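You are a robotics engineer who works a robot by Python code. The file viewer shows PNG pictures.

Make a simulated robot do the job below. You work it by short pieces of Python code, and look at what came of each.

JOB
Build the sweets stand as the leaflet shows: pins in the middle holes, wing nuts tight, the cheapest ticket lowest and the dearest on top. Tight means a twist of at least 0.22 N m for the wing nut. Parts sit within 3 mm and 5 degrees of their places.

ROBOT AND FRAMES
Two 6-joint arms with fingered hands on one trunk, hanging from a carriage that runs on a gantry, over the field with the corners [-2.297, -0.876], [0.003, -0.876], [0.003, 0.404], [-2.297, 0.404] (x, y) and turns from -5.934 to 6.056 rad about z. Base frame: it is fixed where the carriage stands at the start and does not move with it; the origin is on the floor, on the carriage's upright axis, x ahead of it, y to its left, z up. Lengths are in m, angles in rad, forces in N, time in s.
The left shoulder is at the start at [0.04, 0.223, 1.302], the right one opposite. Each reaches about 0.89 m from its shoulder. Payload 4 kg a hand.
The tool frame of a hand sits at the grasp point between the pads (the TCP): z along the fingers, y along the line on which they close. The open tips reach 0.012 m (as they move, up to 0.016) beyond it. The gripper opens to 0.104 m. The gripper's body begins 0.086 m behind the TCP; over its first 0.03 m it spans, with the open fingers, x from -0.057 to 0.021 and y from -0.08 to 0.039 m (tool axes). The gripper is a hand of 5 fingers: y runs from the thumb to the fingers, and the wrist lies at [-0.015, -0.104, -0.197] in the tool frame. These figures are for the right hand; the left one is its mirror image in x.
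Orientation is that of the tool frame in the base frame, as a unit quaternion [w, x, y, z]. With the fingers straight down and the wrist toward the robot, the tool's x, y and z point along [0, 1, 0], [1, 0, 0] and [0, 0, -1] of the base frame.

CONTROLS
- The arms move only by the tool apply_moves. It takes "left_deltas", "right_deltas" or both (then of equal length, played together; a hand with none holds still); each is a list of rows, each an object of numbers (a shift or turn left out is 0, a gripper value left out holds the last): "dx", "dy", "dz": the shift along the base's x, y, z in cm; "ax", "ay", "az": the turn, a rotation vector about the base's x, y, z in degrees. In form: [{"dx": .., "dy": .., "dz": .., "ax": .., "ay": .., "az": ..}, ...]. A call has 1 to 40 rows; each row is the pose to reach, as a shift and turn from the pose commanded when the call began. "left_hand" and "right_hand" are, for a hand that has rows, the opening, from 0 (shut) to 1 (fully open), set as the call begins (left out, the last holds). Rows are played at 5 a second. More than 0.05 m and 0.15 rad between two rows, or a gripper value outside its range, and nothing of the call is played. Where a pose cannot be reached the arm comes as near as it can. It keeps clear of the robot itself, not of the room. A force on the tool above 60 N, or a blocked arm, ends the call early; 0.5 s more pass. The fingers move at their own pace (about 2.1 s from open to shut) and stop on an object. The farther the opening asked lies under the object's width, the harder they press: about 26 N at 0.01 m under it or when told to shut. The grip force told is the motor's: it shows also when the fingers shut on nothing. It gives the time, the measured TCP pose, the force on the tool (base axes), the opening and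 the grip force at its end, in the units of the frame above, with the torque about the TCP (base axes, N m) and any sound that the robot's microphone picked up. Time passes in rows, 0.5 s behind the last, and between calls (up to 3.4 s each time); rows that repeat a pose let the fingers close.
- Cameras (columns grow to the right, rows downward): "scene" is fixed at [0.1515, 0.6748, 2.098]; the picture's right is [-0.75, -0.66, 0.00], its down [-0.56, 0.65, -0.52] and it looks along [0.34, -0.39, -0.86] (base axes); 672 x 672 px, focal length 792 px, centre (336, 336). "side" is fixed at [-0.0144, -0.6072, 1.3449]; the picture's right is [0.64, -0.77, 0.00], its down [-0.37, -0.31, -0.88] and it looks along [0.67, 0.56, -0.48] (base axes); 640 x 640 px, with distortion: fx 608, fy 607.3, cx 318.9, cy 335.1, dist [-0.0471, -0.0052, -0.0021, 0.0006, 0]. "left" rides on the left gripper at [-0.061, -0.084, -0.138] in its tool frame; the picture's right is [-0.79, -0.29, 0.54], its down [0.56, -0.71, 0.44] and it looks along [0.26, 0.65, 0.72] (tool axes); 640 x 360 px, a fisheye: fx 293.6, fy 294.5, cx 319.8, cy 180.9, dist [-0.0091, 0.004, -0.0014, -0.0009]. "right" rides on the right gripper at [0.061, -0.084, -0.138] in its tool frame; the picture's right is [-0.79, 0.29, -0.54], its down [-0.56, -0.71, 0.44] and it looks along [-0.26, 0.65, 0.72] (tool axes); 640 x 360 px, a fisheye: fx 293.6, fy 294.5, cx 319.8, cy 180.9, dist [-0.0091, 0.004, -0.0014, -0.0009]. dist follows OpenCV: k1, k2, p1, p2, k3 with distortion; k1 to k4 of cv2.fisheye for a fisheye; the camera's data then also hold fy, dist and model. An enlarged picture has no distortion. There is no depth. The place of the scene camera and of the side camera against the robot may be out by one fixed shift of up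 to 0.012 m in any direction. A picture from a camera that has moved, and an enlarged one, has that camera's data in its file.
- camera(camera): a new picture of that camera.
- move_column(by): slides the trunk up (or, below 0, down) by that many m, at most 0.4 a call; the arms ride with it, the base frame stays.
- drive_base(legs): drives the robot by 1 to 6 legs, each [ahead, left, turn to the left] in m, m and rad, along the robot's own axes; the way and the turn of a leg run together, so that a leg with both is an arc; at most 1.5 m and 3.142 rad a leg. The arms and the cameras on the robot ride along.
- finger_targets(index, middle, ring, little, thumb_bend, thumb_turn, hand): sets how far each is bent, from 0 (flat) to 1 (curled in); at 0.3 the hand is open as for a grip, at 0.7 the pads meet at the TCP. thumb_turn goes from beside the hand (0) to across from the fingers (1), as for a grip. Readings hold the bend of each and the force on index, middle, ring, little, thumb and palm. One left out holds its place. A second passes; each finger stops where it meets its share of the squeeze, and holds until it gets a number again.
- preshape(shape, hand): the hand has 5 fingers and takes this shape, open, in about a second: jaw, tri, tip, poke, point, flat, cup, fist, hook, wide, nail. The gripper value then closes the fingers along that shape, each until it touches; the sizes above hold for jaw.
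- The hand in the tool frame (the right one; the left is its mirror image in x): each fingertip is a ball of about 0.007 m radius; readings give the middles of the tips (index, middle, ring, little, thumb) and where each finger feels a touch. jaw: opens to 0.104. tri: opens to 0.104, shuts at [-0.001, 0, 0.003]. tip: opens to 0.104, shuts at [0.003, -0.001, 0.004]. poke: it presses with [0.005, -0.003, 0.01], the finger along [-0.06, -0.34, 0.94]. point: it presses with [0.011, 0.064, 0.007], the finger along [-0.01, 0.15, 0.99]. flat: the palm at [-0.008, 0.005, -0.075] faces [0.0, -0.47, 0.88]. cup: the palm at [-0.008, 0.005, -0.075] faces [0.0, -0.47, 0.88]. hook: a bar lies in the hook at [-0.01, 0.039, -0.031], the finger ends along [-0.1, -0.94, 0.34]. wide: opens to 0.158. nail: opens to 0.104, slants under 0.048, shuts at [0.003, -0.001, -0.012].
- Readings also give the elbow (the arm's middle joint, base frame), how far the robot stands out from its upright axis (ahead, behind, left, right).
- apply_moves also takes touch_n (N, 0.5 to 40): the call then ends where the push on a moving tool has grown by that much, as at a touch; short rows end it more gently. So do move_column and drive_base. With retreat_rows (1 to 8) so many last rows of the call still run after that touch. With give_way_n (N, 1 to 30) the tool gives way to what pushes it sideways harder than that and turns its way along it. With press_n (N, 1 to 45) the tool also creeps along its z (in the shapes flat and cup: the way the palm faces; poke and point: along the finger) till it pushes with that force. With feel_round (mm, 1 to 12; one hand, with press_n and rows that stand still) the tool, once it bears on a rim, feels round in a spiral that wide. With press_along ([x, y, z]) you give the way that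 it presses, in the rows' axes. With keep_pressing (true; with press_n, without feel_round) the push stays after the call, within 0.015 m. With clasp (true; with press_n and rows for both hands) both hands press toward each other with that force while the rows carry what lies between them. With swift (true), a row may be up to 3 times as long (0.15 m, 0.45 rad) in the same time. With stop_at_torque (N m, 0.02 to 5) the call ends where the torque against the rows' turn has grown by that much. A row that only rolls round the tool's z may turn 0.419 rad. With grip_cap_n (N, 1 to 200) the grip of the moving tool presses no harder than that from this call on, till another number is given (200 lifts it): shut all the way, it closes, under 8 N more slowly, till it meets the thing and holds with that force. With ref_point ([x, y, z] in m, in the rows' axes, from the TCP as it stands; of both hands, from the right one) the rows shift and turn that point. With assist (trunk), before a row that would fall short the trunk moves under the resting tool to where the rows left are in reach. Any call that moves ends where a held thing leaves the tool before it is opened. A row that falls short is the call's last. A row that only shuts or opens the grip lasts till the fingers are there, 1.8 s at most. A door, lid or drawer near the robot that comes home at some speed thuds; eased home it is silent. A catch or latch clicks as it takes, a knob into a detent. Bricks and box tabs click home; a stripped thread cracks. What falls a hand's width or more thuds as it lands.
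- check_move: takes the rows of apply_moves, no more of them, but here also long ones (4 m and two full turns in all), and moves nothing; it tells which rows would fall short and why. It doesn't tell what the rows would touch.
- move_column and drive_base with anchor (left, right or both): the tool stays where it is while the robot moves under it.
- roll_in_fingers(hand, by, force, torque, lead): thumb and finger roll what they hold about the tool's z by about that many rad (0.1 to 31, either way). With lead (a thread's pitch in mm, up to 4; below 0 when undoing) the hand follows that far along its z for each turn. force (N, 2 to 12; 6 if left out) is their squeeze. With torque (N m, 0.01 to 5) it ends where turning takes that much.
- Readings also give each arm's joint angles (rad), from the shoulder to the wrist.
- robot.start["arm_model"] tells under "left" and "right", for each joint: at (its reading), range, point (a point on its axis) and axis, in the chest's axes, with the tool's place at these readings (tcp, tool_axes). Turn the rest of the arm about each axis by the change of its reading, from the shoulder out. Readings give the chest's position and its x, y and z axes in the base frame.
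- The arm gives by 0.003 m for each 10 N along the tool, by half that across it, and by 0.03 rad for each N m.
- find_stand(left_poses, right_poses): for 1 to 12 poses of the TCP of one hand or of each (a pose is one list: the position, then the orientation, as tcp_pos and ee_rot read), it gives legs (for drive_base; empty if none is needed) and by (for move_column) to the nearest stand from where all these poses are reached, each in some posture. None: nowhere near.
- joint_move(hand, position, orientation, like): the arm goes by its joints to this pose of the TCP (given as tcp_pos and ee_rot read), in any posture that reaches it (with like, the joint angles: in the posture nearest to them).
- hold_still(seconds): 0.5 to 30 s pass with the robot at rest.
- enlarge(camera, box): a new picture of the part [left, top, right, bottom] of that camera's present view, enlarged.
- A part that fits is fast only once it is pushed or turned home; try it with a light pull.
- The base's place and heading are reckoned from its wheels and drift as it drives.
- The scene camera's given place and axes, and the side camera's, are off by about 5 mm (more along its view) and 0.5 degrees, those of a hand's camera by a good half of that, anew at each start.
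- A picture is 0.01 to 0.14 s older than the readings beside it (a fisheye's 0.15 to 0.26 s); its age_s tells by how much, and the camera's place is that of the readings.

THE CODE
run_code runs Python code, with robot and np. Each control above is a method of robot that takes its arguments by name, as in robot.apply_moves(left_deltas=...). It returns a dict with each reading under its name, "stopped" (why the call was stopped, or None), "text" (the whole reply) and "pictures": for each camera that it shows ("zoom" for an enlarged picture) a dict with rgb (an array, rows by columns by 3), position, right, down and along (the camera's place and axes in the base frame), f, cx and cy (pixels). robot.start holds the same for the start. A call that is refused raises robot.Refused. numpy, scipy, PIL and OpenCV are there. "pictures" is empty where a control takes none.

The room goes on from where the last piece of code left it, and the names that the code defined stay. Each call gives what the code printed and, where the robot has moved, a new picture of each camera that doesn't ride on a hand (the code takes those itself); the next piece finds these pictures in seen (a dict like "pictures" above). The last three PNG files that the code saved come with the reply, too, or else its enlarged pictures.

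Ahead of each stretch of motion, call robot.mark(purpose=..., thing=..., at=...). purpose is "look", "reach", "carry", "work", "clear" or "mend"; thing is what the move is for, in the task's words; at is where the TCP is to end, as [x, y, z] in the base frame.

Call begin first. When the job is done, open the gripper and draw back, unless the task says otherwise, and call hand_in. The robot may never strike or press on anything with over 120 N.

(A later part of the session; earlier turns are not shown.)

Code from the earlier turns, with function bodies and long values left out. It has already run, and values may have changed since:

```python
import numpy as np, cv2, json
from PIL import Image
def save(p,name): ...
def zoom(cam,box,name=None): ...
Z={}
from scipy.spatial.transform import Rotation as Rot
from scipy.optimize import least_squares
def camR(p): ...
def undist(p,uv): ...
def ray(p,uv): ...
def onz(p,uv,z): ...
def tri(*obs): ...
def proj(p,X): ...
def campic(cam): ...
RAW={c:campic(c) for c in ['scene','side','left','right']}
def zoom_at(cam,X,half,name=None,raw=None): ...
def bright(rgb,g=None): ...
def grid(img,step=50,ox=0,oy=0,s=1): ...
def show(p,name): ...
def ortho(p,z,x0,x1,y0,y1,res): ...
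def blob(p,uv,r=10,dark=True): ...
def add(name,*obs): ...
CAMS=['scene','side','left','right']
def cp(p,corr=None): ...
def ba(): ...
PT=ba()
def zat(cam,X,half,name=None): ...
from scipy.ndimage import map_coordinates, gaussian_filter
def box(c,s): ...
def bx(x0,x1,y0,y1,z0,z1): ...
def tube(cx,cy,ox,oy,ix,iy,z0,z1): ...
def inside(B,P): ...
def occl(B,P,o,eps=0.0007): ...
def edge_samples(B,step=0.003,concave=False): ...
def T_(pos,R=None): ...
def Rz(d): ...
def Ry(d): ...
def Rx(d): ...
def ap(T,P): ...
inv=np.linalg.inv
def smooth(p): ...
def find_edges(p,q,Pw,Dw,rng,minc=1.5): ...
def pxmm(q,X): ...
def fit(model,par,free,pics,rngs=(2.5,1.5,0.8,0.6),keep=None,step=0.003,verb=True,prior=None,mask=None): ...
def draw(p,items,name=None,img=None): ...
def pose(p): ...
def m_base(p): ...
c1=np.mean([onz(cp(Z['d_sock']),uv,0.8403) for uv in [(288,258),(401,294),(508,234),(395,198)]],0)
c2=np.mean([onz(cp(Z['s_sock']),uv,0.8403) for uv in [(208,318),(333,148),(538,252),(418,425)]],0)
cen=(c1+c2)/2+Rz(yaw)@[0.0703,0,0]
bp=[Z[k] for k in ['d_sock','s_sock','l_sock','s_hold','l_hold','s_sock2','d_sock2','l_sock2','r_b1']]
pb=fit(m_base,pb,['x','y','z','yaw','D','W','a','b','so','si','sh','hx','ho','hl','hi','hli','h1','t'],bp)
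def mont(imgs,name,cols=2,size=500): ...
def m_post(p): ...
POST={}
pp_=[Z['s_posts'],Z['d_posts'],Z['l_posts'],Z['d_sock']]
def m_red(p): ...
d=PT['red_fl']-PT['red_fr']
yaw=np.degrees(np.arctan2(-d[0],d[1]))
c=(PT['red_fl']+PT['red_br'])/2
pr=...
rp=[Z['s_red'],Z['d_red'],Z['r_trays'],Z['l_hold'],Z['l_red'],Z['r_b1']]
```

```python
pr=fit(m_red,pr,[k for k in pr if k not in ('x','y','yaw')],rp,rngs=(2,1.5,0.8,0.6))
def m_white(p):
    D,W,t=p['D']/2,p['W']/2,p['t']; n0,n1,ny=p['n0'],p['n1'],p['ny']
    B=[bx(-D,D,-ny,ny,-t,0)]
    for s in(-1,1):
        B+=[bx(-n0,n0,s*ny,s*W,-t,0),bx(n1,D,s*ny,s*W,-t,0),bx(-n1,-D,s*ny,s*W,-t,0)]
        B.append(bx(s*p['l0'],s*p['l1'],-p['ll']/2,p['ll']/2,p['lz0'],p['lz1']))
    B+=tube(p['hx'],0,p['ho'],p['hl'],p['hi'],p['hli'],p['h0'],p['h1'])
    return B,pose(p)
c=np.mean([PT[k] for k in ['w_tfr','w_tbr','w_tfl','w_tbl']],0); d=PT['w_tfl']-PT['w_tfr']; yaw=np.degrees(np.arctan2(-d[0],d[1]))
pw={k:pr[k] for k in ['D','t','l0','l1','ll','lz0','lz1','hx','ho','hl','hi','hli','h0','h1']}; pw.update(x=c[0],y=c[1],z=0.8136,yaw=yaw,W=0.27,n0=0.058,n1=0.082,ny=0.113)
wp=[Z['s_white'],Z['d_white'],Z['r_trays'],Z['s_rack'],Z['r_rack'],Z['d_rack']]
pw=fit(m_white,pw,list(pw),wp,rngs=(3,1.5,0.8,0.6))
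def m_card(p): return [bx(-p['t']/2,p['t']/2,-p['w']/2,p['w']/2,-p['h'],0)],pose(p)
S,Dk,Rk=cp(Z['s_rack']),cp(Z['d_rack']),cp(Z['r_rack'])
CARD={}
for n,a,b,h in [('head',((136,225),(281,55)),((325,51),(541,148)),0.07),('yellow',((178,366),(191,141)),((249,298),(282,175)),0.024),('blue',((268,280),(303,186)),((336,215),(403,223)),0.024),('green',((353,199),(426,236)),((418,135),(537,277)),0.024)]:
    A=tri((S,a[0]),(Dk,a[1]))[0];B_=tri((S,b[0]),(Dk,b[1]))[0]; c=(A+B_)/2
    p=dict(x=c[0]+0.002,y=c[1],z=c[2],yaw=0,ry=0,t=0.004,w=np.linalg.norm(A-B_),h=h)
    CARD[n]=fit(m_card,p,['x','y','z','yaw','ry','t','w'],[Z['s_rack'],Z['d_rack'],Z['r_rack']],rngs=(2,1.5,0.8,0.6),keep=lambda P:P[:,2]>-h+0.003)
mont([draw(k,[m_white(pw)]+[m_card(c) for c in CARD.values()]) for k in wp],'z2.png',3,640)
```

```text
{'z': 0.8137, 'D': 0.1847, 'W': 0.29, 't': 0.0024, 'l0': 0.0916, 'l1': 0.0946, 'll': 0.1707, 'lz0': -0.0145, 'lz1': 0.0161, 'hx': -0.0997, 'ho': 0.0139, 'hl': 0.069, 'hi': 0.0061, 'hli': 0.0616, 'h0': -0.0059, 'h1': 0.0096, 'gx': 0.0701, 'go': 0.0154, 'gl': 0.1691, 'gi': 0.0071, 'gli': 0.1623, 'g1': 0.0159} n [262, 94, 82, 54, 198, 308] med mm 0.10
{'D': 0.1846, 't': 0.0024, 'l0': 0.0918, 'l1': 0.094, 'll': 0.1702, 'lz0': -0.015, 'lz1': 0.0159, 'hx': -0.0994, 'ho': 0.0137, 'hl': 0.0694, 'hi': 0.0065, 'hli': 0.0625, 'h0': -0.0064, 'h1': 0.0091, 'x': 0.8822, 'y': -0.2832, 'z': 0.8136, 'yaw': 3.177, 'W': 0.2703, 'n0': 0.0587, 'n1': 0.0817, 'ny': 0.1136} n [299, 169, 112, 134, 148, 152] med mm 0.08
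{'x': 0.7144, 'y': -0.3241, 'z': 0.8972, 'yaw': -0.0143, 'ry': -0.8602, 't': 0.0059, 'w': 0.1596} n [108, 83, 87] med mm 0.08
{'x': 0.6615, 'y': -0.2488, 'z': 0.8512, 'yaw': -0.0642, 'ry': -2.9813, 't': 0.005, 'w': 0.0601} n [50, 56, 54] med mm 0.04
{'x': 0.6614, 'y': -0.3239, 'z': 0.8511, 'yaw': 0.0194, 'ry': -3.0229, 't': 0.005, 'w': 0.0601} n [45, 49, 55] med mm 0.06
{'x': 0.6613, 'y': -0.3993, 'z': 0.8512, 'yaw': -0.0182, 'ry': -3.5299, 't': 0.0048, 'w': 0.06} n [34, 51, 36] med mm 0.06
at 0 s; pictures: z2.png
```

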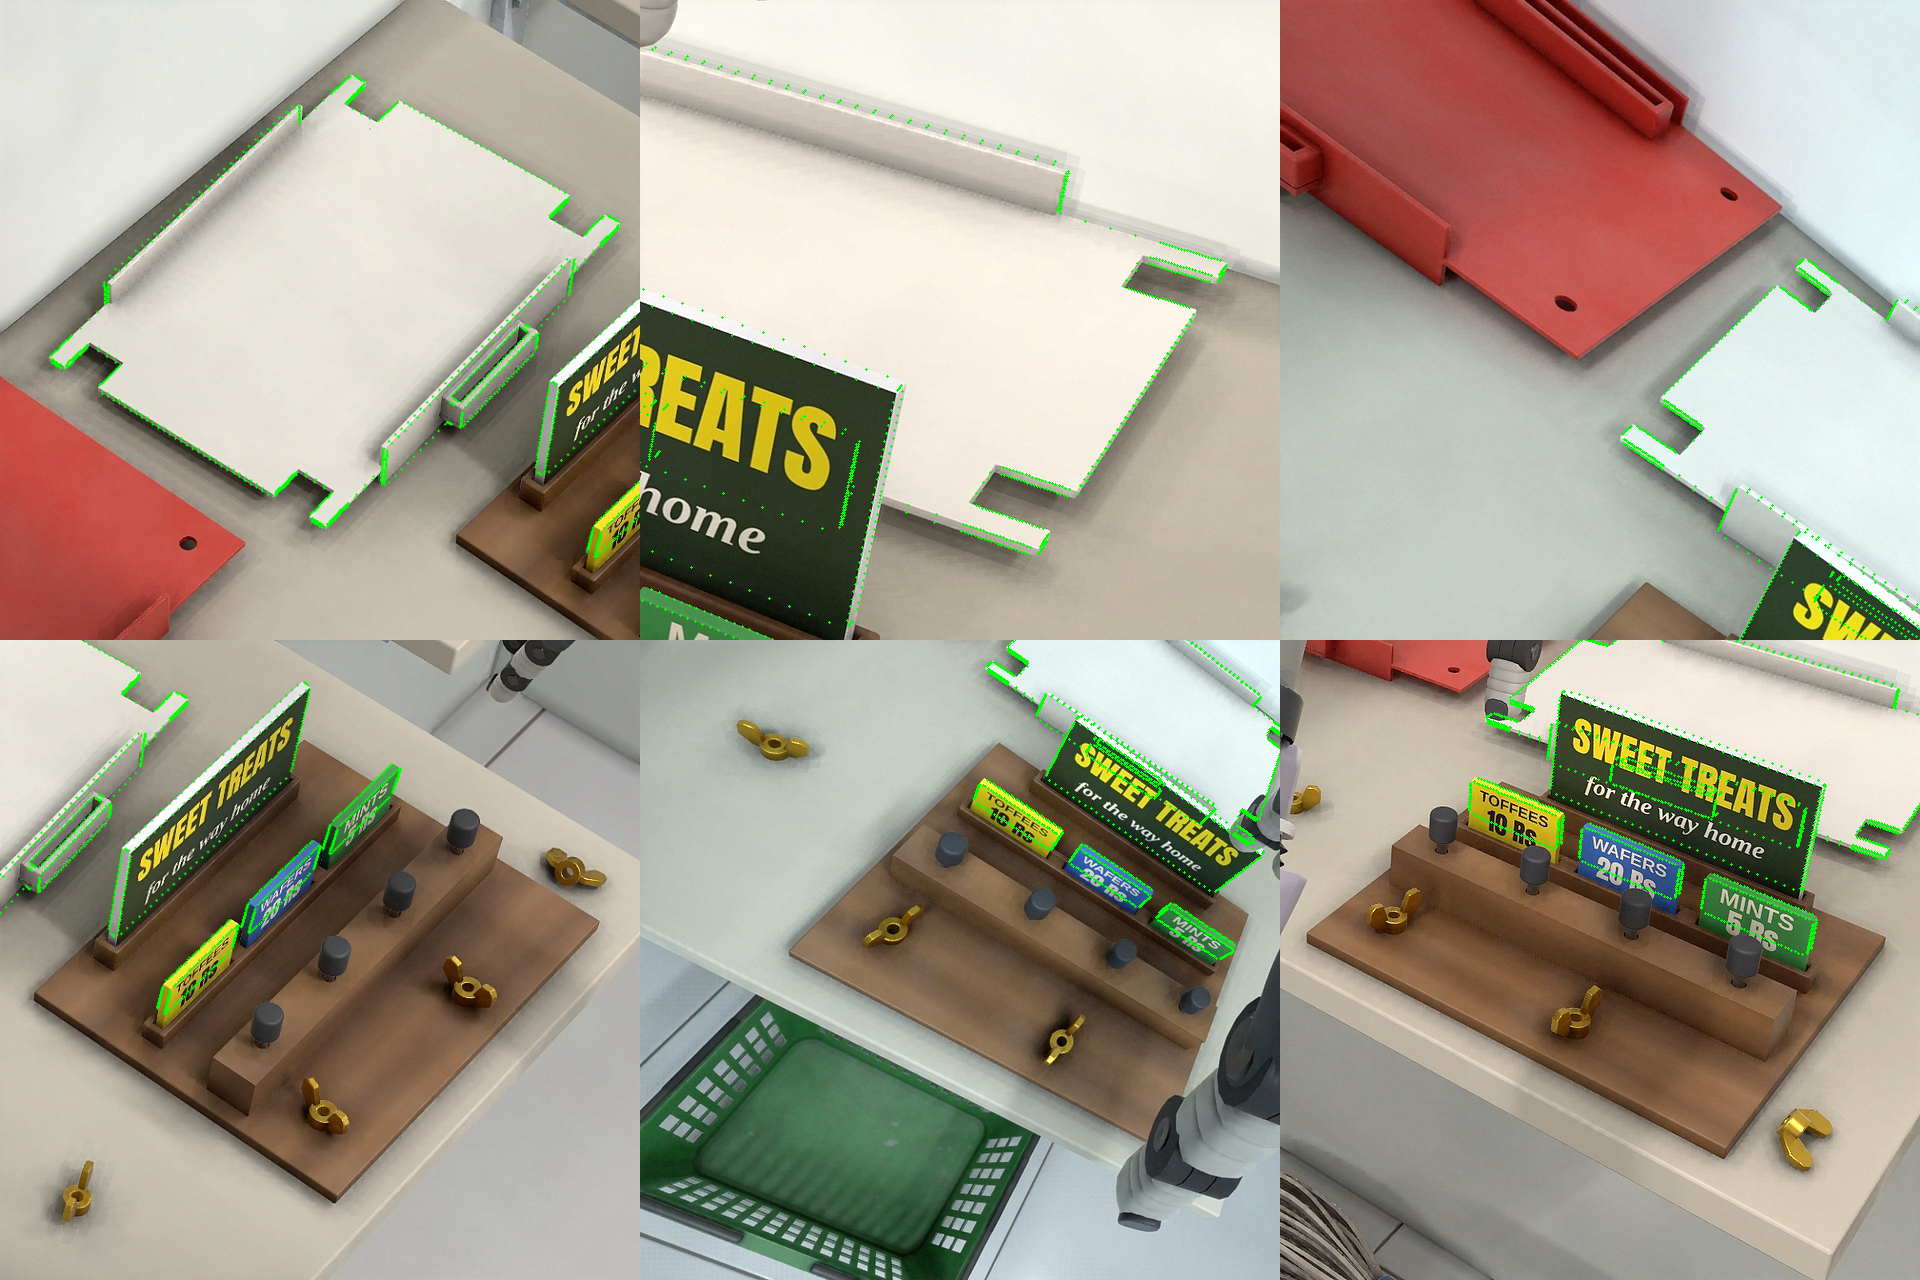

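```python
AM=robot.start['arm_model']; JI=[0,1,3,4,5,6]
def skew(a): return np.array([[0,-a[2],a[1]],[a[2],0,-a[0]],[-a[1],a[0],0]])
ARM={}
for h in('left','right'):
    m=AM[h]; ax=np.array(m['axis'],float)[JI]; ax/=np.linalg.norm(ax,axis=1)[:,None]
    R0=np.array(m['tool_axes']).T; U,_,Vt=np.linalg.svd(R0)
    ARM[h]=dict(at=np.array(m['at'])[JI],rng=np.array(m['range'])[JI],pt=np.array(m['point'])[JI],ax=ax,K=[skew(a) for a in ax],T0=T_(m['tcp'],U@Vt))
def fk(h,q,full=False):
    A=ARM[h]; R=np.eye(3);t=np.zeros(3); P=[];Ax=[]
    for i in range(6):
        P.append(R@A['pt'][i]+t); Ax.append(R@A['ax'][i]); d=q[i]-A['at'][i]; K=A['K'][i]
        Ri=np.eye(3)+np.sin(d)*K+(1-np.cos(d))*K@K; t=t+R@(A['pt'][i]-Ri@A['pt'][i]); R=R@Ri
    T=T_(t,R)@A['T0']
    return (T,np.array(P),np.array(Ax)) if full else T
def rotvec(R):
    c=np.clip((np.trace(R)-1)/2,-1,1); a=np.arccos(c); v=np.array([R[2,1]-R[1,2],R[0,2]-R[2,0],R[1,0]-R[0,1]])
    if a>3.0: return Rot.from_matrix(R).as_rotvec()
    return v/2 if a<1e-6 else v*a/(2*np.sin(a))
def ik(h,Tc,q0,it=40):
    A=ARM[h]; q=np.array(q0,float)
    for _ in range(it):
        T,P,Ax=fk(h,q,True); e=np.r_[Tc[:3,3]-T[:3,3],0.3*rotvec(Tc[:3,:3]@T[:3,:3].T)]
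        if np.linalg.norm(e)<2e-4: return q,True
        J=np.r_[np.cross(Ax,T[:3,3]-P).T,0.3*Ax.T]; dq=J.T@np.linalg.solve(J@J.T+1e-4*np.eye(6),e)
        dq*=min(1,0.4/np.abs(dq).max()); q=np.clip(q+dq,A['rng'][:,0],A['rng'][:,1])
    return q,False
def margin(h,q):
    r=ARM[h]['rng']; m=np.minimum(q-r[:,0],r[:,1]-q); m[2]=min(q[2]-0.35,r[2,1]-q[2]); return min(m.min(),abs(q[4]))
def ik_all(h,Tc,n=12):
    sols=[]; rs=np.random.RandomState(0); A=ARM[h]
    for k in range(n):
        q0=A['at'].copy() if k==0 else rs.uniform(A['rng'][:,0],A['rng'][:,1])*np.array([.6,.6,.9,.8,.8,.8])
        q,ok=ik(h,Tc,q0,50)
        if ok and not any(np.abs(q-s).max()<0.05 for s in sols): sols.append(q)
    return sols
def q2R(q): return Rot.from_quat([q[1],q[2],q[3],q[0]]).as_matrix()
def R2q(R): x,y,z,w=Rot.from_matrix(R).as_quat(); return [w,x,y,z]
ST=robot.start
def tcp(h,r=None): r=r or ST; return T_(r[h+'_tcp_pos'],q2R(r[h+'_ee_rot']))
def chest(r=None): r=r or ST; return T_(r['chest position'],np.array(r['chest axes']).T)
def jq(h,r=None): r=r or ST; return np.array(r[h+'_joint angles'])[JI]
RD=np.array([[0,1,0],[1,0,0],[0,0,-1.]]).T
def CH(y=0,hd=0,z=1.3015,x=0): return T_([x,y,z],Rz(hd))
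for h in ARM:
    print(chest()@fk(h,jq(h))-tcp(h))
    T,P,Ax=fk(h,ARM[h]['at'],True); print(ap(inv(T),P), (T[:3,:3].T@Ax.T).T)
# yaw range with the fingers down at the base
for h in ARM:
  for cz in (1.3,1.15,1.0):
    for pos in ([0.56,0.25,0.83],[0.70,0.25,0.83],[0.64,0.13,0.83],[0.58,0,0.83],[0.72,0,0.83]):
        s=''
        for yaw in range(-150,151,15):
            sol=ik_all(h,inv(CH(z=cz))@T_(pos,Rz(yaw)@RD),3); s+='.' if not sol else str(min(9,max(0,int(max(margin(h,q) for q in sol)*20))))
        print(h,cz,pos,s[:10],s[10],s[11:])
```

```text
[[-0.0001 -0.      0.0004 -0.0008]
 [-0.      0.0001 -0.0013 -0.0016]
 [-0.0013  0.0004  0.     -0.0009]
 [ 0.      0.      0.      0.    ]]
[[-0.2721 -0.5525 -0.2587]
 [-0.2015 -0.5525 -0.2587]
 [-0.0415 -0.3629 -0.0184]
 [-0.0339 -0.2691 -0.0612]
 [ 0.015  -0.1045 -0.1972]
 [ 0.015  -0.0714 -0.1533]] [[-1.     -0.0001 -0.    ]
 [-0.0001  0.8426 -0.5385]
 [-0.8852  0.2504  0.392 ]
 [ 0.0643 -0.7687  0.6363]
 [-0.9979 -0.0514  0.0388]
 [-0.     -0.6018 -0.7986]]
[[-0.0014 -0.     -0.0013 -0.0002]
 [-0.      0.0014  0.0012  0.0004]
 [ 0.0012 -0.0013 -0.      0.0002]
 [ 0.      0.      0.      0.    ]]
[[ 0.1984 -0.4741 -0.2587]
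 [ 0.1277 -0.4741 -0.2586]
 [-0.0054 -0.3315  0.0264]
 [ 0.0042 -0.2463 -0.0314]
 [-0.015  -0.1044 -0.1973]
 [-0.015  -0.0713 -0.1533]] [[-1.     -0.0002  0.0003]
 [ 0.0003 -0.9327  0.3607]
 [-0.9222 -0.1398 -0.3607]
 [ 0.1995  0.627  -0.7531]
 [-0.9788  0.1635 -0.1232]
 [ 0.      0.6019  0.7986]]
left 1.3 [0.56, 0.25, 0.83] ..23799998 6 543333331.
left 1.3 [0.7, 0.25, 0.83] ........78 7 653.......
left 1.3 [0.64, 0.13, 0.83] .....66643 2 10000.....
left 1.3 [0.58, 0, 0.83] ...21100.. . ..........
left 1.3 [0.72, 0, 0.83] .......... . ..........
left 1.15 [0.56, 0.25, 0.83] ....243456 6 432221....
left 1.15 [0.7, 0.25, 0.83] ......8998 7 65444.....
left 1.15 [0.64, 0.13, 0.83] ...2345532 1 0.....0...
left 1.15 [0.58, 0, 0.83] .0000..... . ..........
left 1.15 [0.72, 0, 0.83] .......10. . ..........
left 1.0 [0.56, 0.25, 0.83] .......... . 0110......
left 1.0 [0.7, 0.25, 0.83] .....24556 6 554430....
left 1.0 [0.64, 0.13, 0.83] ......0121 0 ..........
left 1.0 [0.58, 0, 0.83] .......... . ..........
left 1.0 [0.72, 0, 0.83] ......210. . ..........
right 1.3 [0.56, 0.25, 0.83] .......... . ..........
right 1.3 [0.7, 0.25, 0.83] .......... . ..........
right 1.3 [0.64, 0.13, 0.83] .......... . ..........
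right 1.3 [0.58, 0, 0.83] .......... . ..00112...
right 1.3 [0.72, 0, 0.83] .......... . ..........
right 1.15 [0.56, 0.25, 0.83] .......... . ..........
right 1.15 [0.7, 0.25, 0.83] .......... . ..........
right 1.15 [0.64, 0.13, 0.83] .......... . ..........
right 1.15 [0.58, 0, 0.83] .......... . .....0000.
right 1.15 [0.72, 0, 0.83] .......... . .01.......
right 1.0 [0.56, 0.25, 0.83] .......... . ..........
right 1.0 [0.7, 0.25, 0.83] .......... . ..........
right 1.0 [0.64, 0.13, 0.83] .......... . ..........
right 1.0 [0.58, 0, 0.83] .......... . ..........
right 1.0 [0.72, 0, 0.83] .......... . .012......
at 0 s; pictures: none, as the robot has not moved
```

```python
def mark_pts(p,Ps,img=None,col=(255,0,0),r=3):
    img=np.ascontiguousarray(bright(p['rgb'])) if img is None else img
    for u,v in proj(cp(p),Ps): cv2.circle(img,(int(round(u)),int(round(v))),r,col,-1)
    return img
ims=[]
for cam,h,half in [('side','left',0.2),('scene','right',0.2),('side','right',0.17),('scene','left',0.2)]:
    z=zat(cam,ap(tcp(h),[0,-0.04,-0.1]),half); Z[cam+h]=z
    T,P,_=fk(h,jq(h),True)
    im=mark_pts(z,ap(tcp(h),ST[h+'_fingertips'])); im=mark_pts(z,ap(chest(),P),im,(0,255,0)); im=mark_pts(z,[RAW[h]['position']],im,(0,0,255),5); ims.append(im)
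mont(ims,'z1.png',2,672)
```

```text
at 0 s; pictures: z1.png
```

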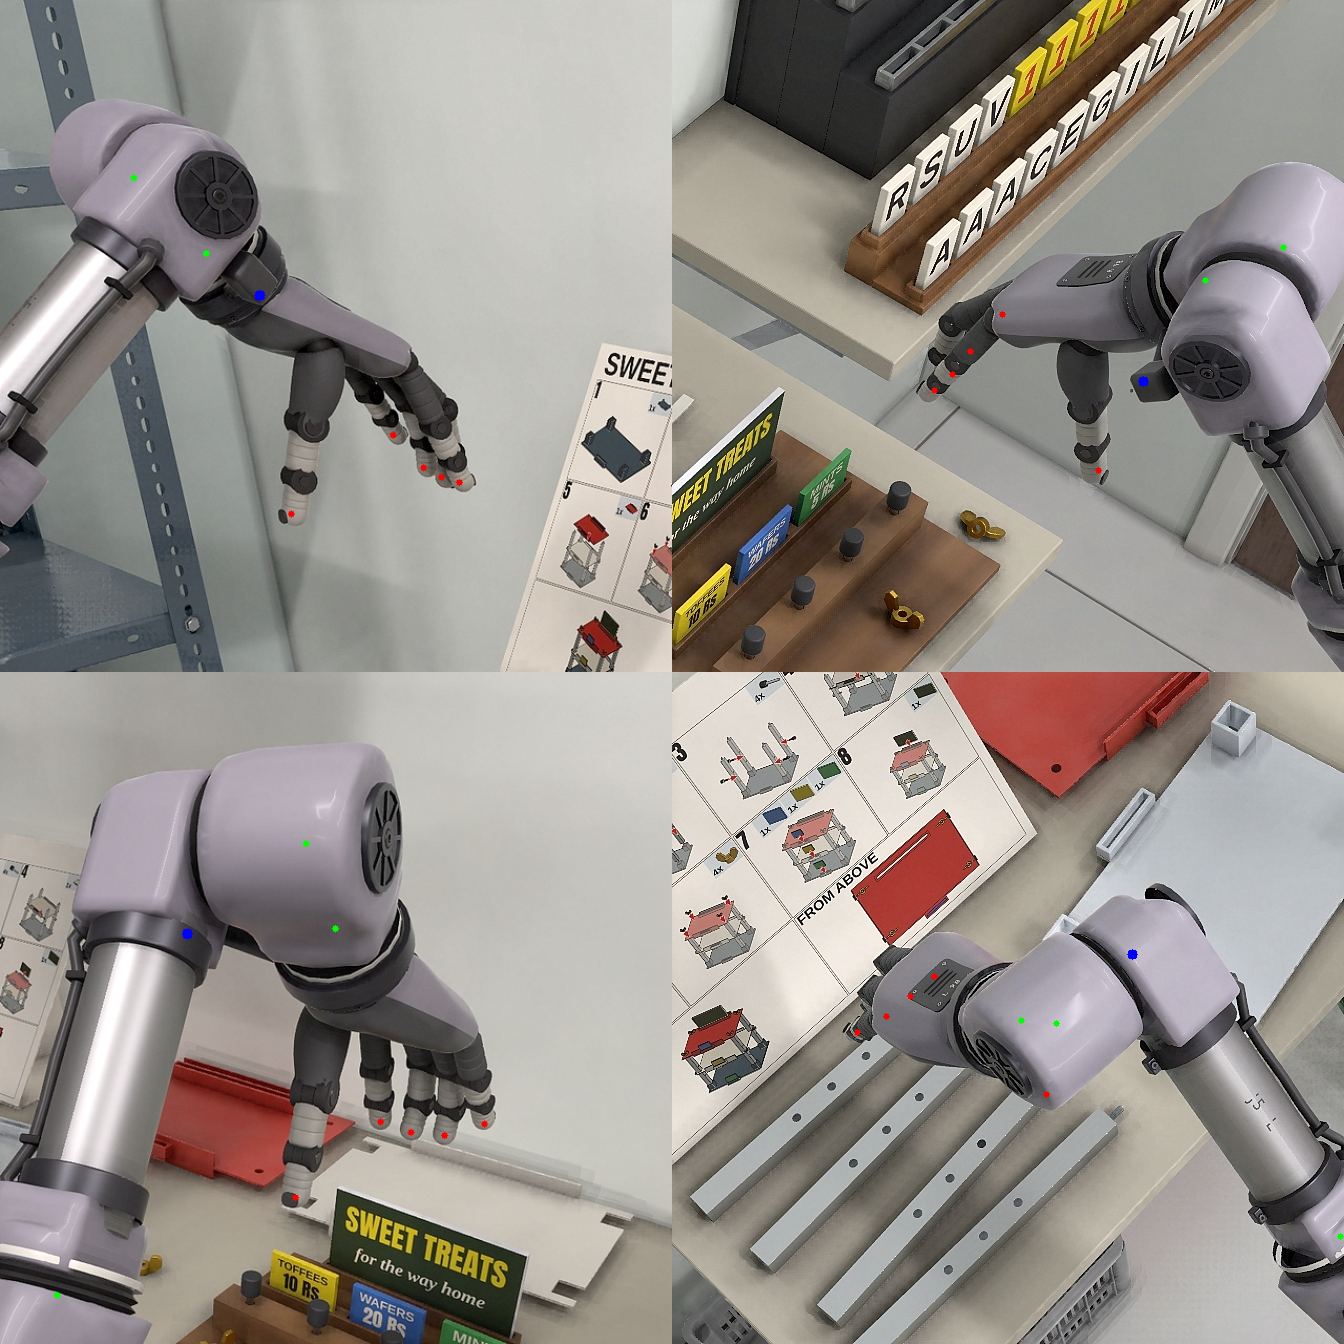

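```python
def plane_view(p,T,ax_u,ax_v,ur,vr,w,res=0.0005):
    us=np.arange(ur[0],ur[1],res); vs=np.arange(vr[0],vr[1],res); U,V=np.meshgrid(us,vs); P=np.full((U.size,3),float(w)); P[:,ax_u]=U.ravel(); P[:,ax_v]=V.ravel()
    uv=proj(cp(p),ap(T,P)); im=cv2.remap(bright(p['rgb']),uv[:,0].reshape(U.shape).astype(np.float32),uv[:,1].reshape(U.shape).astype(np.float32),cv2.INTER_LINEAR)
    return im
im=plane_view(Z['sideleft'],tcp('left'),1,2,(-0.2,0.1),(-0.28,0.02),0,0.0004)
for y in np.arange(-0.2,0.1,0.02):
    c=int(round((y+0.2)/0.0004)); cv2.line(im,(c,0),(c,750),(0,200,255),1); cv2.putText(im,'%d'%round(y*1000),(c+1,10),0,0.35,(255,0,0),1)
for z in np.arange(-0.28,0.02,0.02):
    c=int(round((z+0.28)/0.0004)); cv2.line(im,(0,c),(750,c),(0,200,255),1); cv2.putText(im,'%d'%round(z*1000),(1,c-1),0,0.35,(255,0,0),1)
Image.fromarray(im).save('z1.png')
def hand_caps(h,tips=None,op=1.0):
    """capsules in the tool frame (a,b,r,name)"""
    s=1 if h=='right' else -1; M=np.array([s,1,1])
    if tips is None:
        o=np.array([[0.011,0.058,0.003],[-0.01,0.059,0.004],[-0.031,0.059,0],[-0.055,0.055,-0.018],[0,-0.06,0.002]]); c=np.array([[0.006,0.007,0.004],[-0.01,0.007,0.004],[-0.026,0.008,0],[-0.045,0.009,-0.012],[0,-0.008,0.003]])
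        tips=c+(o-c)*op
    else: tips=np.array(tips)*M
    C=[]; kn=np.array([[0.011,0.016,-0.074],[-0.009,0.018,-0.075],[-0.028,0.016,-0.078],[-0.046,0.012,-0.083]])
    for i in range(4):
        t=tips[i]; d=t-kn[i]; L=np.linalg.norm(d); n=np.array([0,d[2],-d[1]]);n/=np.linalg.norm(n); Lf=0.092 if i<3 else 0.082
        mid=kn[i]+d*0.5+n*np.sqrt(max(Lf**2-L**2,0))/2*0.9
        C+=[(kn[i],mid,0.011,'f%d'%i),(mid,t+(mid-t)*0.35,0.009,'f%d'%i),(t+(mid-t)*0.35,t,0.007,'t%d'%i)]
    tb=np.array([0,-0.046,-0.098]); t=tips[4]; tm=tb+(t-tb)*0.48+np.array([0,-0.004-0.012*np.clip((t[1]+0.06)/0.05,0,1),0])
    C+=[(tb,tm,0.015,'th'),(tm,t+(tm-t)*0.3,0.01,'th'),(t+(tm-t)*0.3,t,0.007,'t4')]
    for x in(0.004,-0.036): C.append((np.array([x,0.008,-0.082]),np.array([x*0.5-0.008,-0.048,-0.122]),0.02,'palm'))
    C+=[(np.array([-0.015,-0.063,-0.142]),np.array([-0.015,-0.104,-0.197]),0.04,'wrist'),(np.array([0.05,-0.086,-0.142]),np.array([0.058,-0.094,-0.15]),0.018,'cam')]
    return [(np.array(a)*M,np.array(b)*M,r,n) for a,b,r,n in C]
def arm_caps(h,q,Cs,tips=None,op=1.0):
    T,P,Ax=fk(h,q,True); s=1 if h=='right' else -1; C=[]
    inn=-Ax[4]*s  # j6 axis toward the forearm housing
    w=P[4]; d=-Ax[3] if h=='left' else Ax[3]
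    C+=[(P[1],P[2],0.055,'upper'),(P[2],P[3],0.055,'elbow'),(P[3],P[3]+d*0.21,0.038,'fore'),(w-inn*0.012,w+inn*0.085,0.042,'wh')]
    C+=[(ap(T,a),ap(T,b),r,n) for a,b,r,n in hand_caps(h,tips,op)]
    return [(ap(Cs,a),ap(Cs,b),r,n) for a,b,r,n in C]
def draw_caps(p,C,img=None):
    q=cp(p); img=np.ascontiguousarray(bright(p['rgb'])) if img is None else img
    for a,b,r,n in C:
        m=np.zeros(img.shape[:2],np.uint8)
        for t in np.linspace(0,1,25):
            X=a+(b-a)*t
            if (X-q['position'])@q['along']<0.03: continue
            u,v=proj(q,X)[0]; cv2.circle(m,(int(u),int(v)),int(r*1000*pxmm(q,X)),255,-1)
        cs,_=cv2.findContours(m,cv2.RETR_EXTERNAL,cv2.CHAIN_APPROX_NONE); cv2.drawContours(img,cs,-1,(0,255,0),1)
    return img
mont([draw_caps(Z[c+h],arm_caps(h,jq(h),chest())) for c,h in [('side','left'),('scene','right'),('side','right'),('scene','left')]],'z2.png',2,672)
Image.fromarray(np.hstack([cv2.resize(draw_caps(RAW[c],arm_caps('left',jq('left'),chest())+arm_caps('right',jq('right'),chest())),(672,672)) for c in('scene','side')])).save('z3.png')
```

```text
at 0 s; pictures: z1.png, z2.png, z3.png
```

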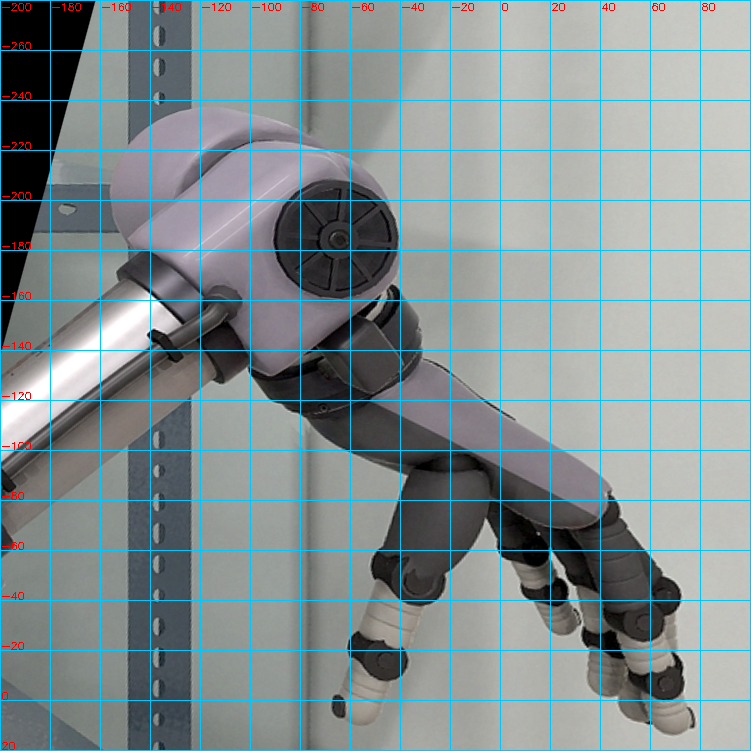

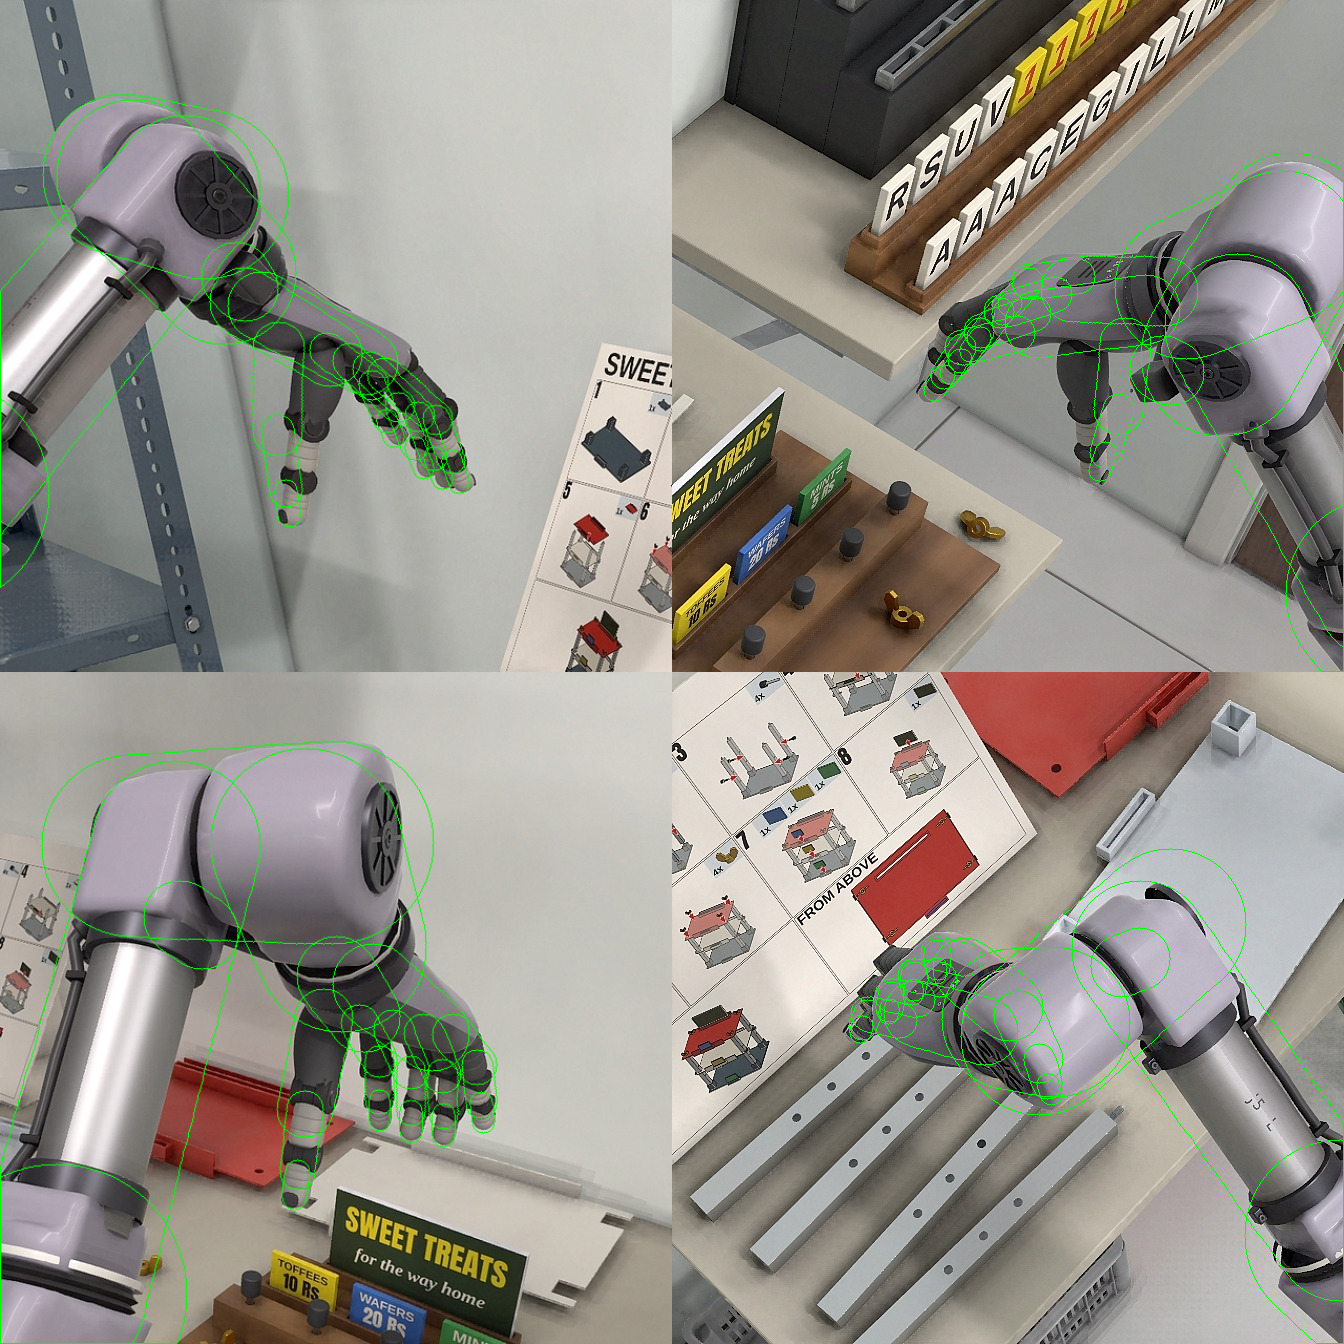

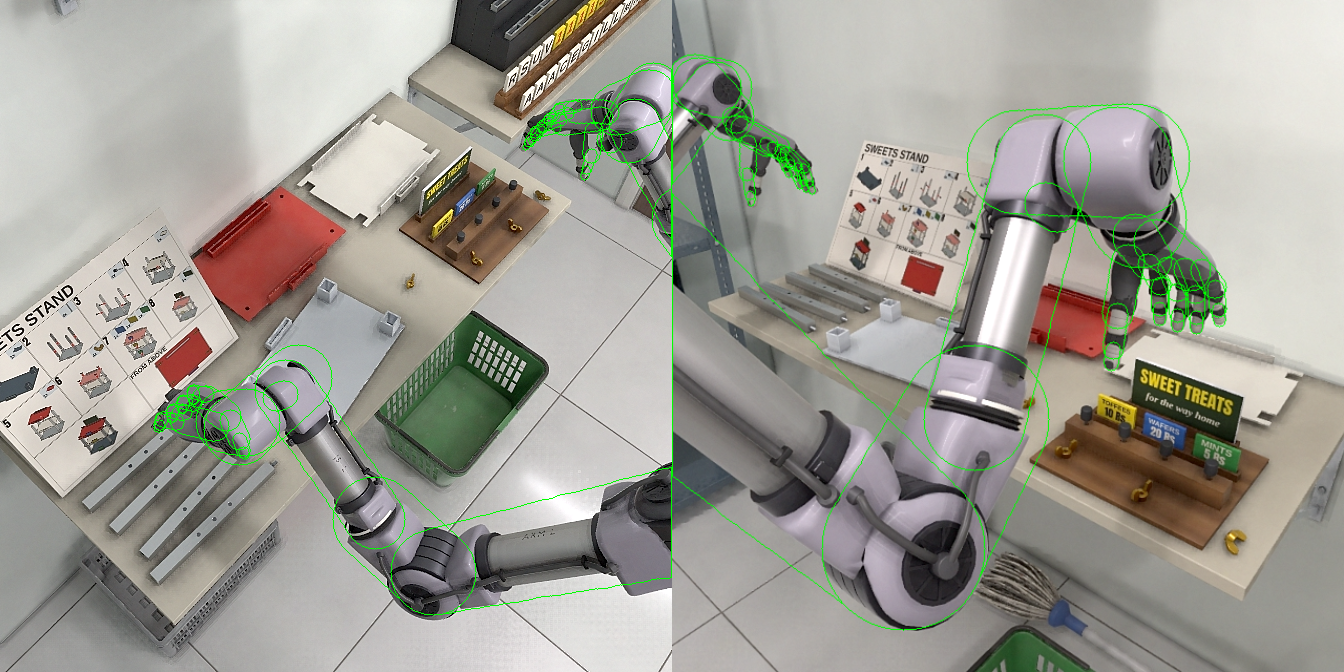

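```python
def hand_caps(h,tips=None,op=1.0):
    s=1 if h=='right' else -1; M=np.array([s,1,1])
    if tips is None:
        o=np.array([[0.011,0.058,0.003],[-0.01,0.059,0.004],[-0.031,0.059,0],[-0.055,0.055,-0.018],[0,-0.06,0.002]]); c=np.array([[0.006,0.007,0.004],[-0.01,0.007,0.004],[-0.026,0.008,0],[-0.045,0.009,-0.012],[0,-0.008,0.003]])
        tips=c+(o-c)*op
    else: tips=np.array(tips)*M
    C=[]; kn=np.array([[0.011,0.027,-0.076],[-0.009,0.029,-0.076],[-0.028,0.026,-0.079],[-0.046,0.02,-0.086]])
    for i in range(4):
        t=tips[i]; d=t-kn[i]; L=np.linalg.norm(d); n=np.array([0,d[2],-d[1]]);n/=np.linalg.norm(n); Lf=0.09 if i<3 else 0.08
        mid=kn[i]+d*0.5+n*np.sqrt(max(Lf**2-L**2,0))/2*0.8
        C+=[(kn[i],mid,0.011,'f%d'%i),(mid,t+(mid-t)*0.35,0.009,'f%d'%i),(t+(mid-t)*0.35,t,0.007,'t%d'%i)]
    tb=np.array([0,-0.022,-0.088]); t=tips[4]; tm=tb+(t-tb)*0.45+np.array([0,-0.012*np.clip((t[1]+0.06)/0.05,0,1),0])
    C+=[(tb,tm,0.015,'th'),(tm,t+(tm-t)*0.3,0.01,'th'),(t+(tm-t)*0.3,t,0.0075,'t4')]
    for x in(0.004,-0.036): C.append((np.array([x,0.02,-0.086]),np.array([x*0.7-0.004,-0.05,-0.116]),0.02,'palm'))
    C+=[(np.array([-0.015,-0.066,-0.146]),np.array([-0.015,-0.104,-0.197]),0.04,'wrist'),(np.array([0.05,-0.086,-0.142]),np.array([0.058,-0.094,-0.15]),0.018,'cam')]
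    return [(np.array(a)*M,np.array(b)*M,r,n) for a,b,r,n in C]
Sc,Sd,Lc,Rc=[cp(RAW[c]) for c in CAMS]
print('table corners',onz(Sc,(175,620),.799),onz(Sc,(571,200),.799),onz(Sc,(392,92),.799),onz(Sd,(546,564),.799),onz(Sd,(35,288),.799))
print('leaflet bottom',onz(Sc,(63,496),.799),onz(Sc,(238,339),.799))
print('leaflet top right',tri((Sc,(152,209)),(cp(Z['r_b1']),(358,35))),tri((Sc,(152,209)),(cp(Z['l_base']),(350,163))))
print('leaflet top left',tri((Sd,(183,134)),(cp(Z['l_base']),(227,282))))
print('neighbour table',onz(Sc,(510,137),.799),onz(Sc,(409,77),.799), tri((Sc,(510,137)),(cp(Z['r_rack']),(577,572))))
print('floor/wall',onz(Sc,(0,643),0),onz(Sc,(75,575),0),onz(Sc,(520,150),0))
print('shelving',onz(Sd,(50,255),0.75),onz(Sd,(70,330),0.5), tri((Sd,(35,200)),(cp(Z['l_base']),(232,420))))
PINS=[]
for a,b,c in [((281,392),(163,173),(311,203)),((352,322),(255,214),(400,259)),((420,255),(355,258),(483,308)),((487,188),(464,304),(555,356))]:
    X,e=tri((cp(Z['s_rack']),a),(cp(Z['d_rack']),b)); PINS.append(X); print('pin top',X,e)
Z['d_pin']=zat('side',PINS[3]-[0,0,0.015],0.03,'z1.png')
Z['d_shelv']=zoom('side',[0,0,200,420]); Z['d_shelv']['cam']='side'; show(Z['d_shelv'],'z2.png')
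```

```text
table corners [0.5082 0.6368 0.799 ] [ 0.5088 -0.507   0.799 ] [ 1.0029 -0.5095  0.799 ] [ 0.5014 -0.5108  0.799 ] [0.5087 0.6375 0.799 ]
leaflet bottom [0.8002 0.6242 0.799 ] [0.7969 0.2073 0.799 ]
leaflet top right (array([0.9564, 0.2149, 1.06  ]), array([0.0004, 0.0004])) (array([0.9552, 0.2076, 1.0596]), array([0.0073, 0.0073]))
leaflet top left (array([0.9488, 0.6292, 1.0641]), array([0.0017, 0.0017]))
neighbour table [ 0.7124 -0.5733  0.799 ] [ 1.005  -0.5759  0.799 ] (array([ 0.4884, -0.2458,  1.1855]), array([0.0706, 0.0706]))
floor/wall [1.0145 0.943  0.    ] [1.006  0.7122 0.    ] [ 0.9934 -1.3099  0.    ]
shelving [0.6901 0.9258 0.75  ] [0.7131 0.9552 0.5   ] (array([0.6175, 0.7516, 0.947 ]), array([0.0136, 0.0136]))
pin top [ 0.6072 -0.233   0.86  ] [0.0002 0.0002]
pin top [ 0.6071 -0.2932  0.8595] [0. 0.]
pin top [ 0.6073 -0.3531  0.8586] [0.0001 0.0001]
pin top [ 0.6072 -0.4132  0.8592] [0. 0.]
at 0 s; pictures: z1.png, z2.png
```

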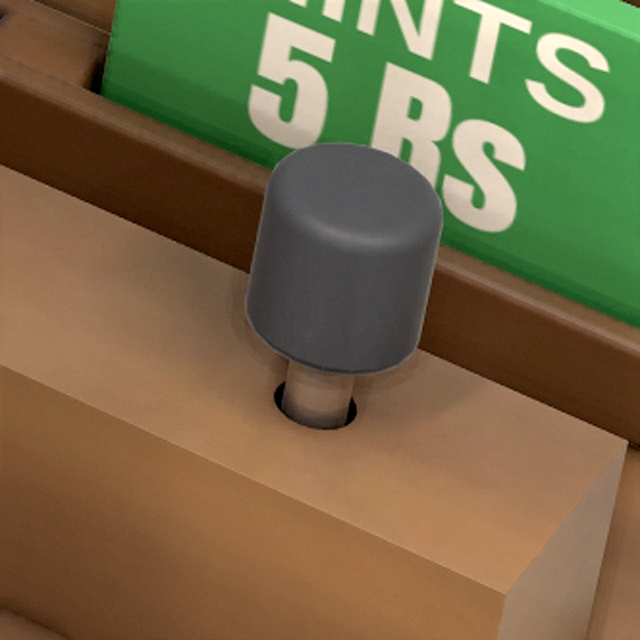

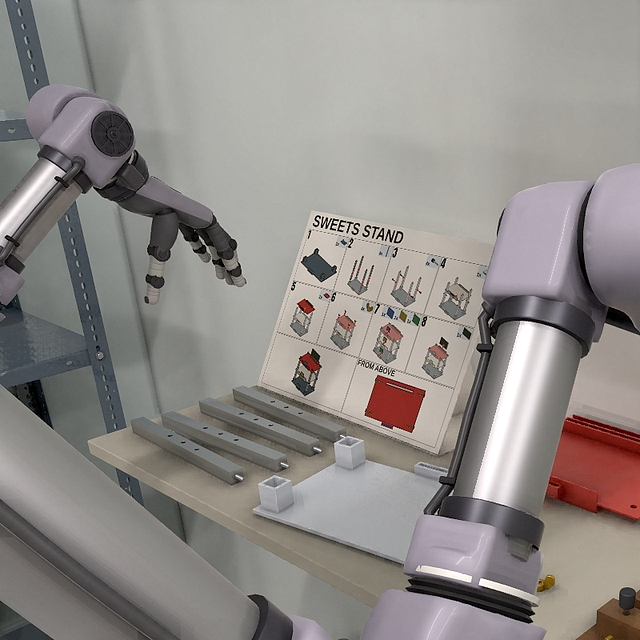

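```python
ZT=0.7992
ENV={'table':([bx(0.503,1.005,-0.51,0.638,ZT-0.03,ZT)],np.eye(4)),'wall':([bx(1.005,1.3,-2,2,0,2.5)],np.eye(4)),
 'table2':([bx(0.70,1.005,-1.5,-0.57,0.7,0.87),bx(0.85,1.005,-1.5,-0.66,0.7,1.4)],np.eye(4)),'shelving':([bx(-0.5,0.68,0.88,1.4,0,2)],np.eye(4)),
 'leaflet':([bx(0,0.006,0.207,0.63,0,0.305)],T_([0.797,0,ZT],Ry(30.5))),
 'rack':([bx(0.527,0.732,-0.449,-0.199,ZT,0.804),bx(0.594,0.620,-0.437,-0.211,ZT,0.833),bx(0.656,0.671,-0.435,-0.213,ZT,0.818),bx(0.708,0.723,-0.409,-0.239,ZT,0.82)],np.eye(4))}
for n,c in CARD.items():
    c['h']=0.09 if n=='head' else 0.045; ENV[n]=m_card(c)
for i,p in enumerate(PINS): ENV['pin%d'%i]=([bx(-.008,.008,-.008,.008,-0.03,0)],T_(p))
def post_boxes(): return [bx(-.01,.01,-.01,.01,-.13,.13),bx(-.003,.003,-.003,.003,.13,.144)]
for i in POST: ENV['post%d'%i]=(post_boxes(),pose(POST[i]))
ENV['red']=m_red(pr); ENV['white']=m_white(pw); ENV['base']=m_base(pb)
def cap_pts(C):
    P=[];R=[];N=[]
    for a,b,r,n in C:
        k=max(2,int(np.linalg.norm(b-a)/(r*0.7))+1); P.append(a+(b-a)*np.linspace(0,1,k)[:,None]); R+=[r]*k; N+=[n]*k
    return np.vstack(P),np.array(R),np.array(N)
def sdf(m,P):
    B=np.array(m[0]); Q=ap(inv(m[1]),P); d=np.maximum(B[None,:,0]-Q[:,None],Q[:,None]-B[None,:,1])
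    return (np.linalg.norm(np.maximum(d,0),axis=2)+np.minimum(d.max(2),0)).min(1)
def clear(C,env=None,skip=(),skipc=()):
    env=ENV if env is None else env; P,R,N=cap_pts(C); best=(9,'','')
    k=np.array([n not in skipc for n in N]); P,R,N=P[k],R[k],N[k]
    for n,m in env.items():
        if n in skip: continue
        d=sdf(m,P)-R; i=d.argmin()
        if d[i]<best[0]: best=(round(float(d[i]),4),n,str(N[i]))
    return best
def selfclear(C1,C2):
    P,R,N=cap_pts(C1);Q,S,M=cap_pts(C2); d=np.linalg.norm(P[:,None]-Q[None],axis=2)-R[:,None]-S[None]; i,j=np.unravel_index(d.argmin(),d.shape); return (round(float(d[i,j]),4),str(N[i]),str(M[j]))
def track(h,Ts,Cs,q0):
    qs=[];q=q0
    for T in Ts:
        q,ok=ik(h,inv(Cs)@T,q)
        if not ok: return None
        qs.append(q)
    return np.array(qs)
def TR(yaw=0,tilt=0,roll=0):
    """fingers down; tilt>0: fingers forward; roll about the pinch axis"""
    return Rz(yaw)@Ry(-tilt)@RD@Ry(roll)
def base_path(a0,a1,c0,c1,n=8):
    return [T_([*(np.array(c0)+(np.array(c1)-c0)*min(1,t*(2 if c0[0]>0.64 else 1))),0.8062],Rz(a0+(a1-a0)*t)) for t in np.linspace(0,1,n)]
c0=(0.6432,0.1366); cm=(0.612,0.135); cf=(0.625,0.165)
def stage(a0,a1,ca,cb,sl,sr,Cs,tilts=(0,),rolls=(0,)):
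    Bs=base_path(a0,a1,ca,cb,6); res={}
    for h,s in(('left',sl),('right',sr)):
        res[h]=[]
        for k in range(4):
            y0=(a0+90*k+180)%360-180
            if abs(y0+(a1-a0)/2)>80: continue
            for tl in tilts:
              for rl in rolls:
                G=T_([s[0]*0.07,s[1]*0.125,0.022],TR(90*k,tl,rl)); qs=track(h,[B@G for B in Bs],Cs,ARM[h]['at'])
                if qs is None: continue
                m=min(margin(h,q) for q in qs); Cc=[arm_caps(h,q,Cs,op=0.28) for q in qs]
                cl=min(clear(c,{k_:ENV[k_] for k_ in('table','leaflet')},skipc=('t0','t1','t2','t3','t4','f0','f1','f2','th')) for c in Cc)
                if cl[0]>0.015: res[h].append((m,round(y0),tl,rl,Cc))
    out=[]
    for a in sorted(res['left'],key=lambda r:-r[0])[:4]:
        for b in sorted(res['right'],key=lambda r:-r[0])[:4]:
            sc=min(selfclear(x,y) for x,y in zip(a[4],b[4])); out.append((round(min(a[0],b[0],sc[0]*5),2),a[1:4],b[1:4],round(a[0],2),round(b[0],2),sc))
    return max(out) if out else (len(res['left']),len(res['right']))
import time; t0=time.time()
for cy in (0.08,0.135,0.19):
  for cz in (1.28,1.2,1.12):
    Cs=CH(cy,0,cz)
    print(cy,cz,'CCW1',stage(189.1,275,c0,cm,(-1,-1),(1,1),Cs),'CCW2',stage(275,360,cm,cf,(1,-1),(-1,1),Cs))
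print(time.time()-t0)
```

```text
0.08 1.28 CCW1 (0, 0) CCW2 (0, 0)
0.08 1.2 CCW1 (0, 0) CCW2 (0, 0)
0.08 1.12 CCW1 (0, 0) CCW2 (0, 0)
0.135 1.28 CCW1 (0, 0) CCW2 (0, 0)
0.135 1.2 CCW1 (0, 0) CCW2 (0, 0)
0.135 1.12 CCW1 (0, 0) CCW2 (0, 0)
0.19 1.28 CCW1 (0, 1) CCW2 (0, 0)
0.19 1.2 CCW1 (0, 1) CCW2 (0, 0)
0.19 1.12 CCW1 (0, 1) CCW2 (0, 0)
0.8532521724700928
at 0 s; pictures: none, as the robot has not moved
```

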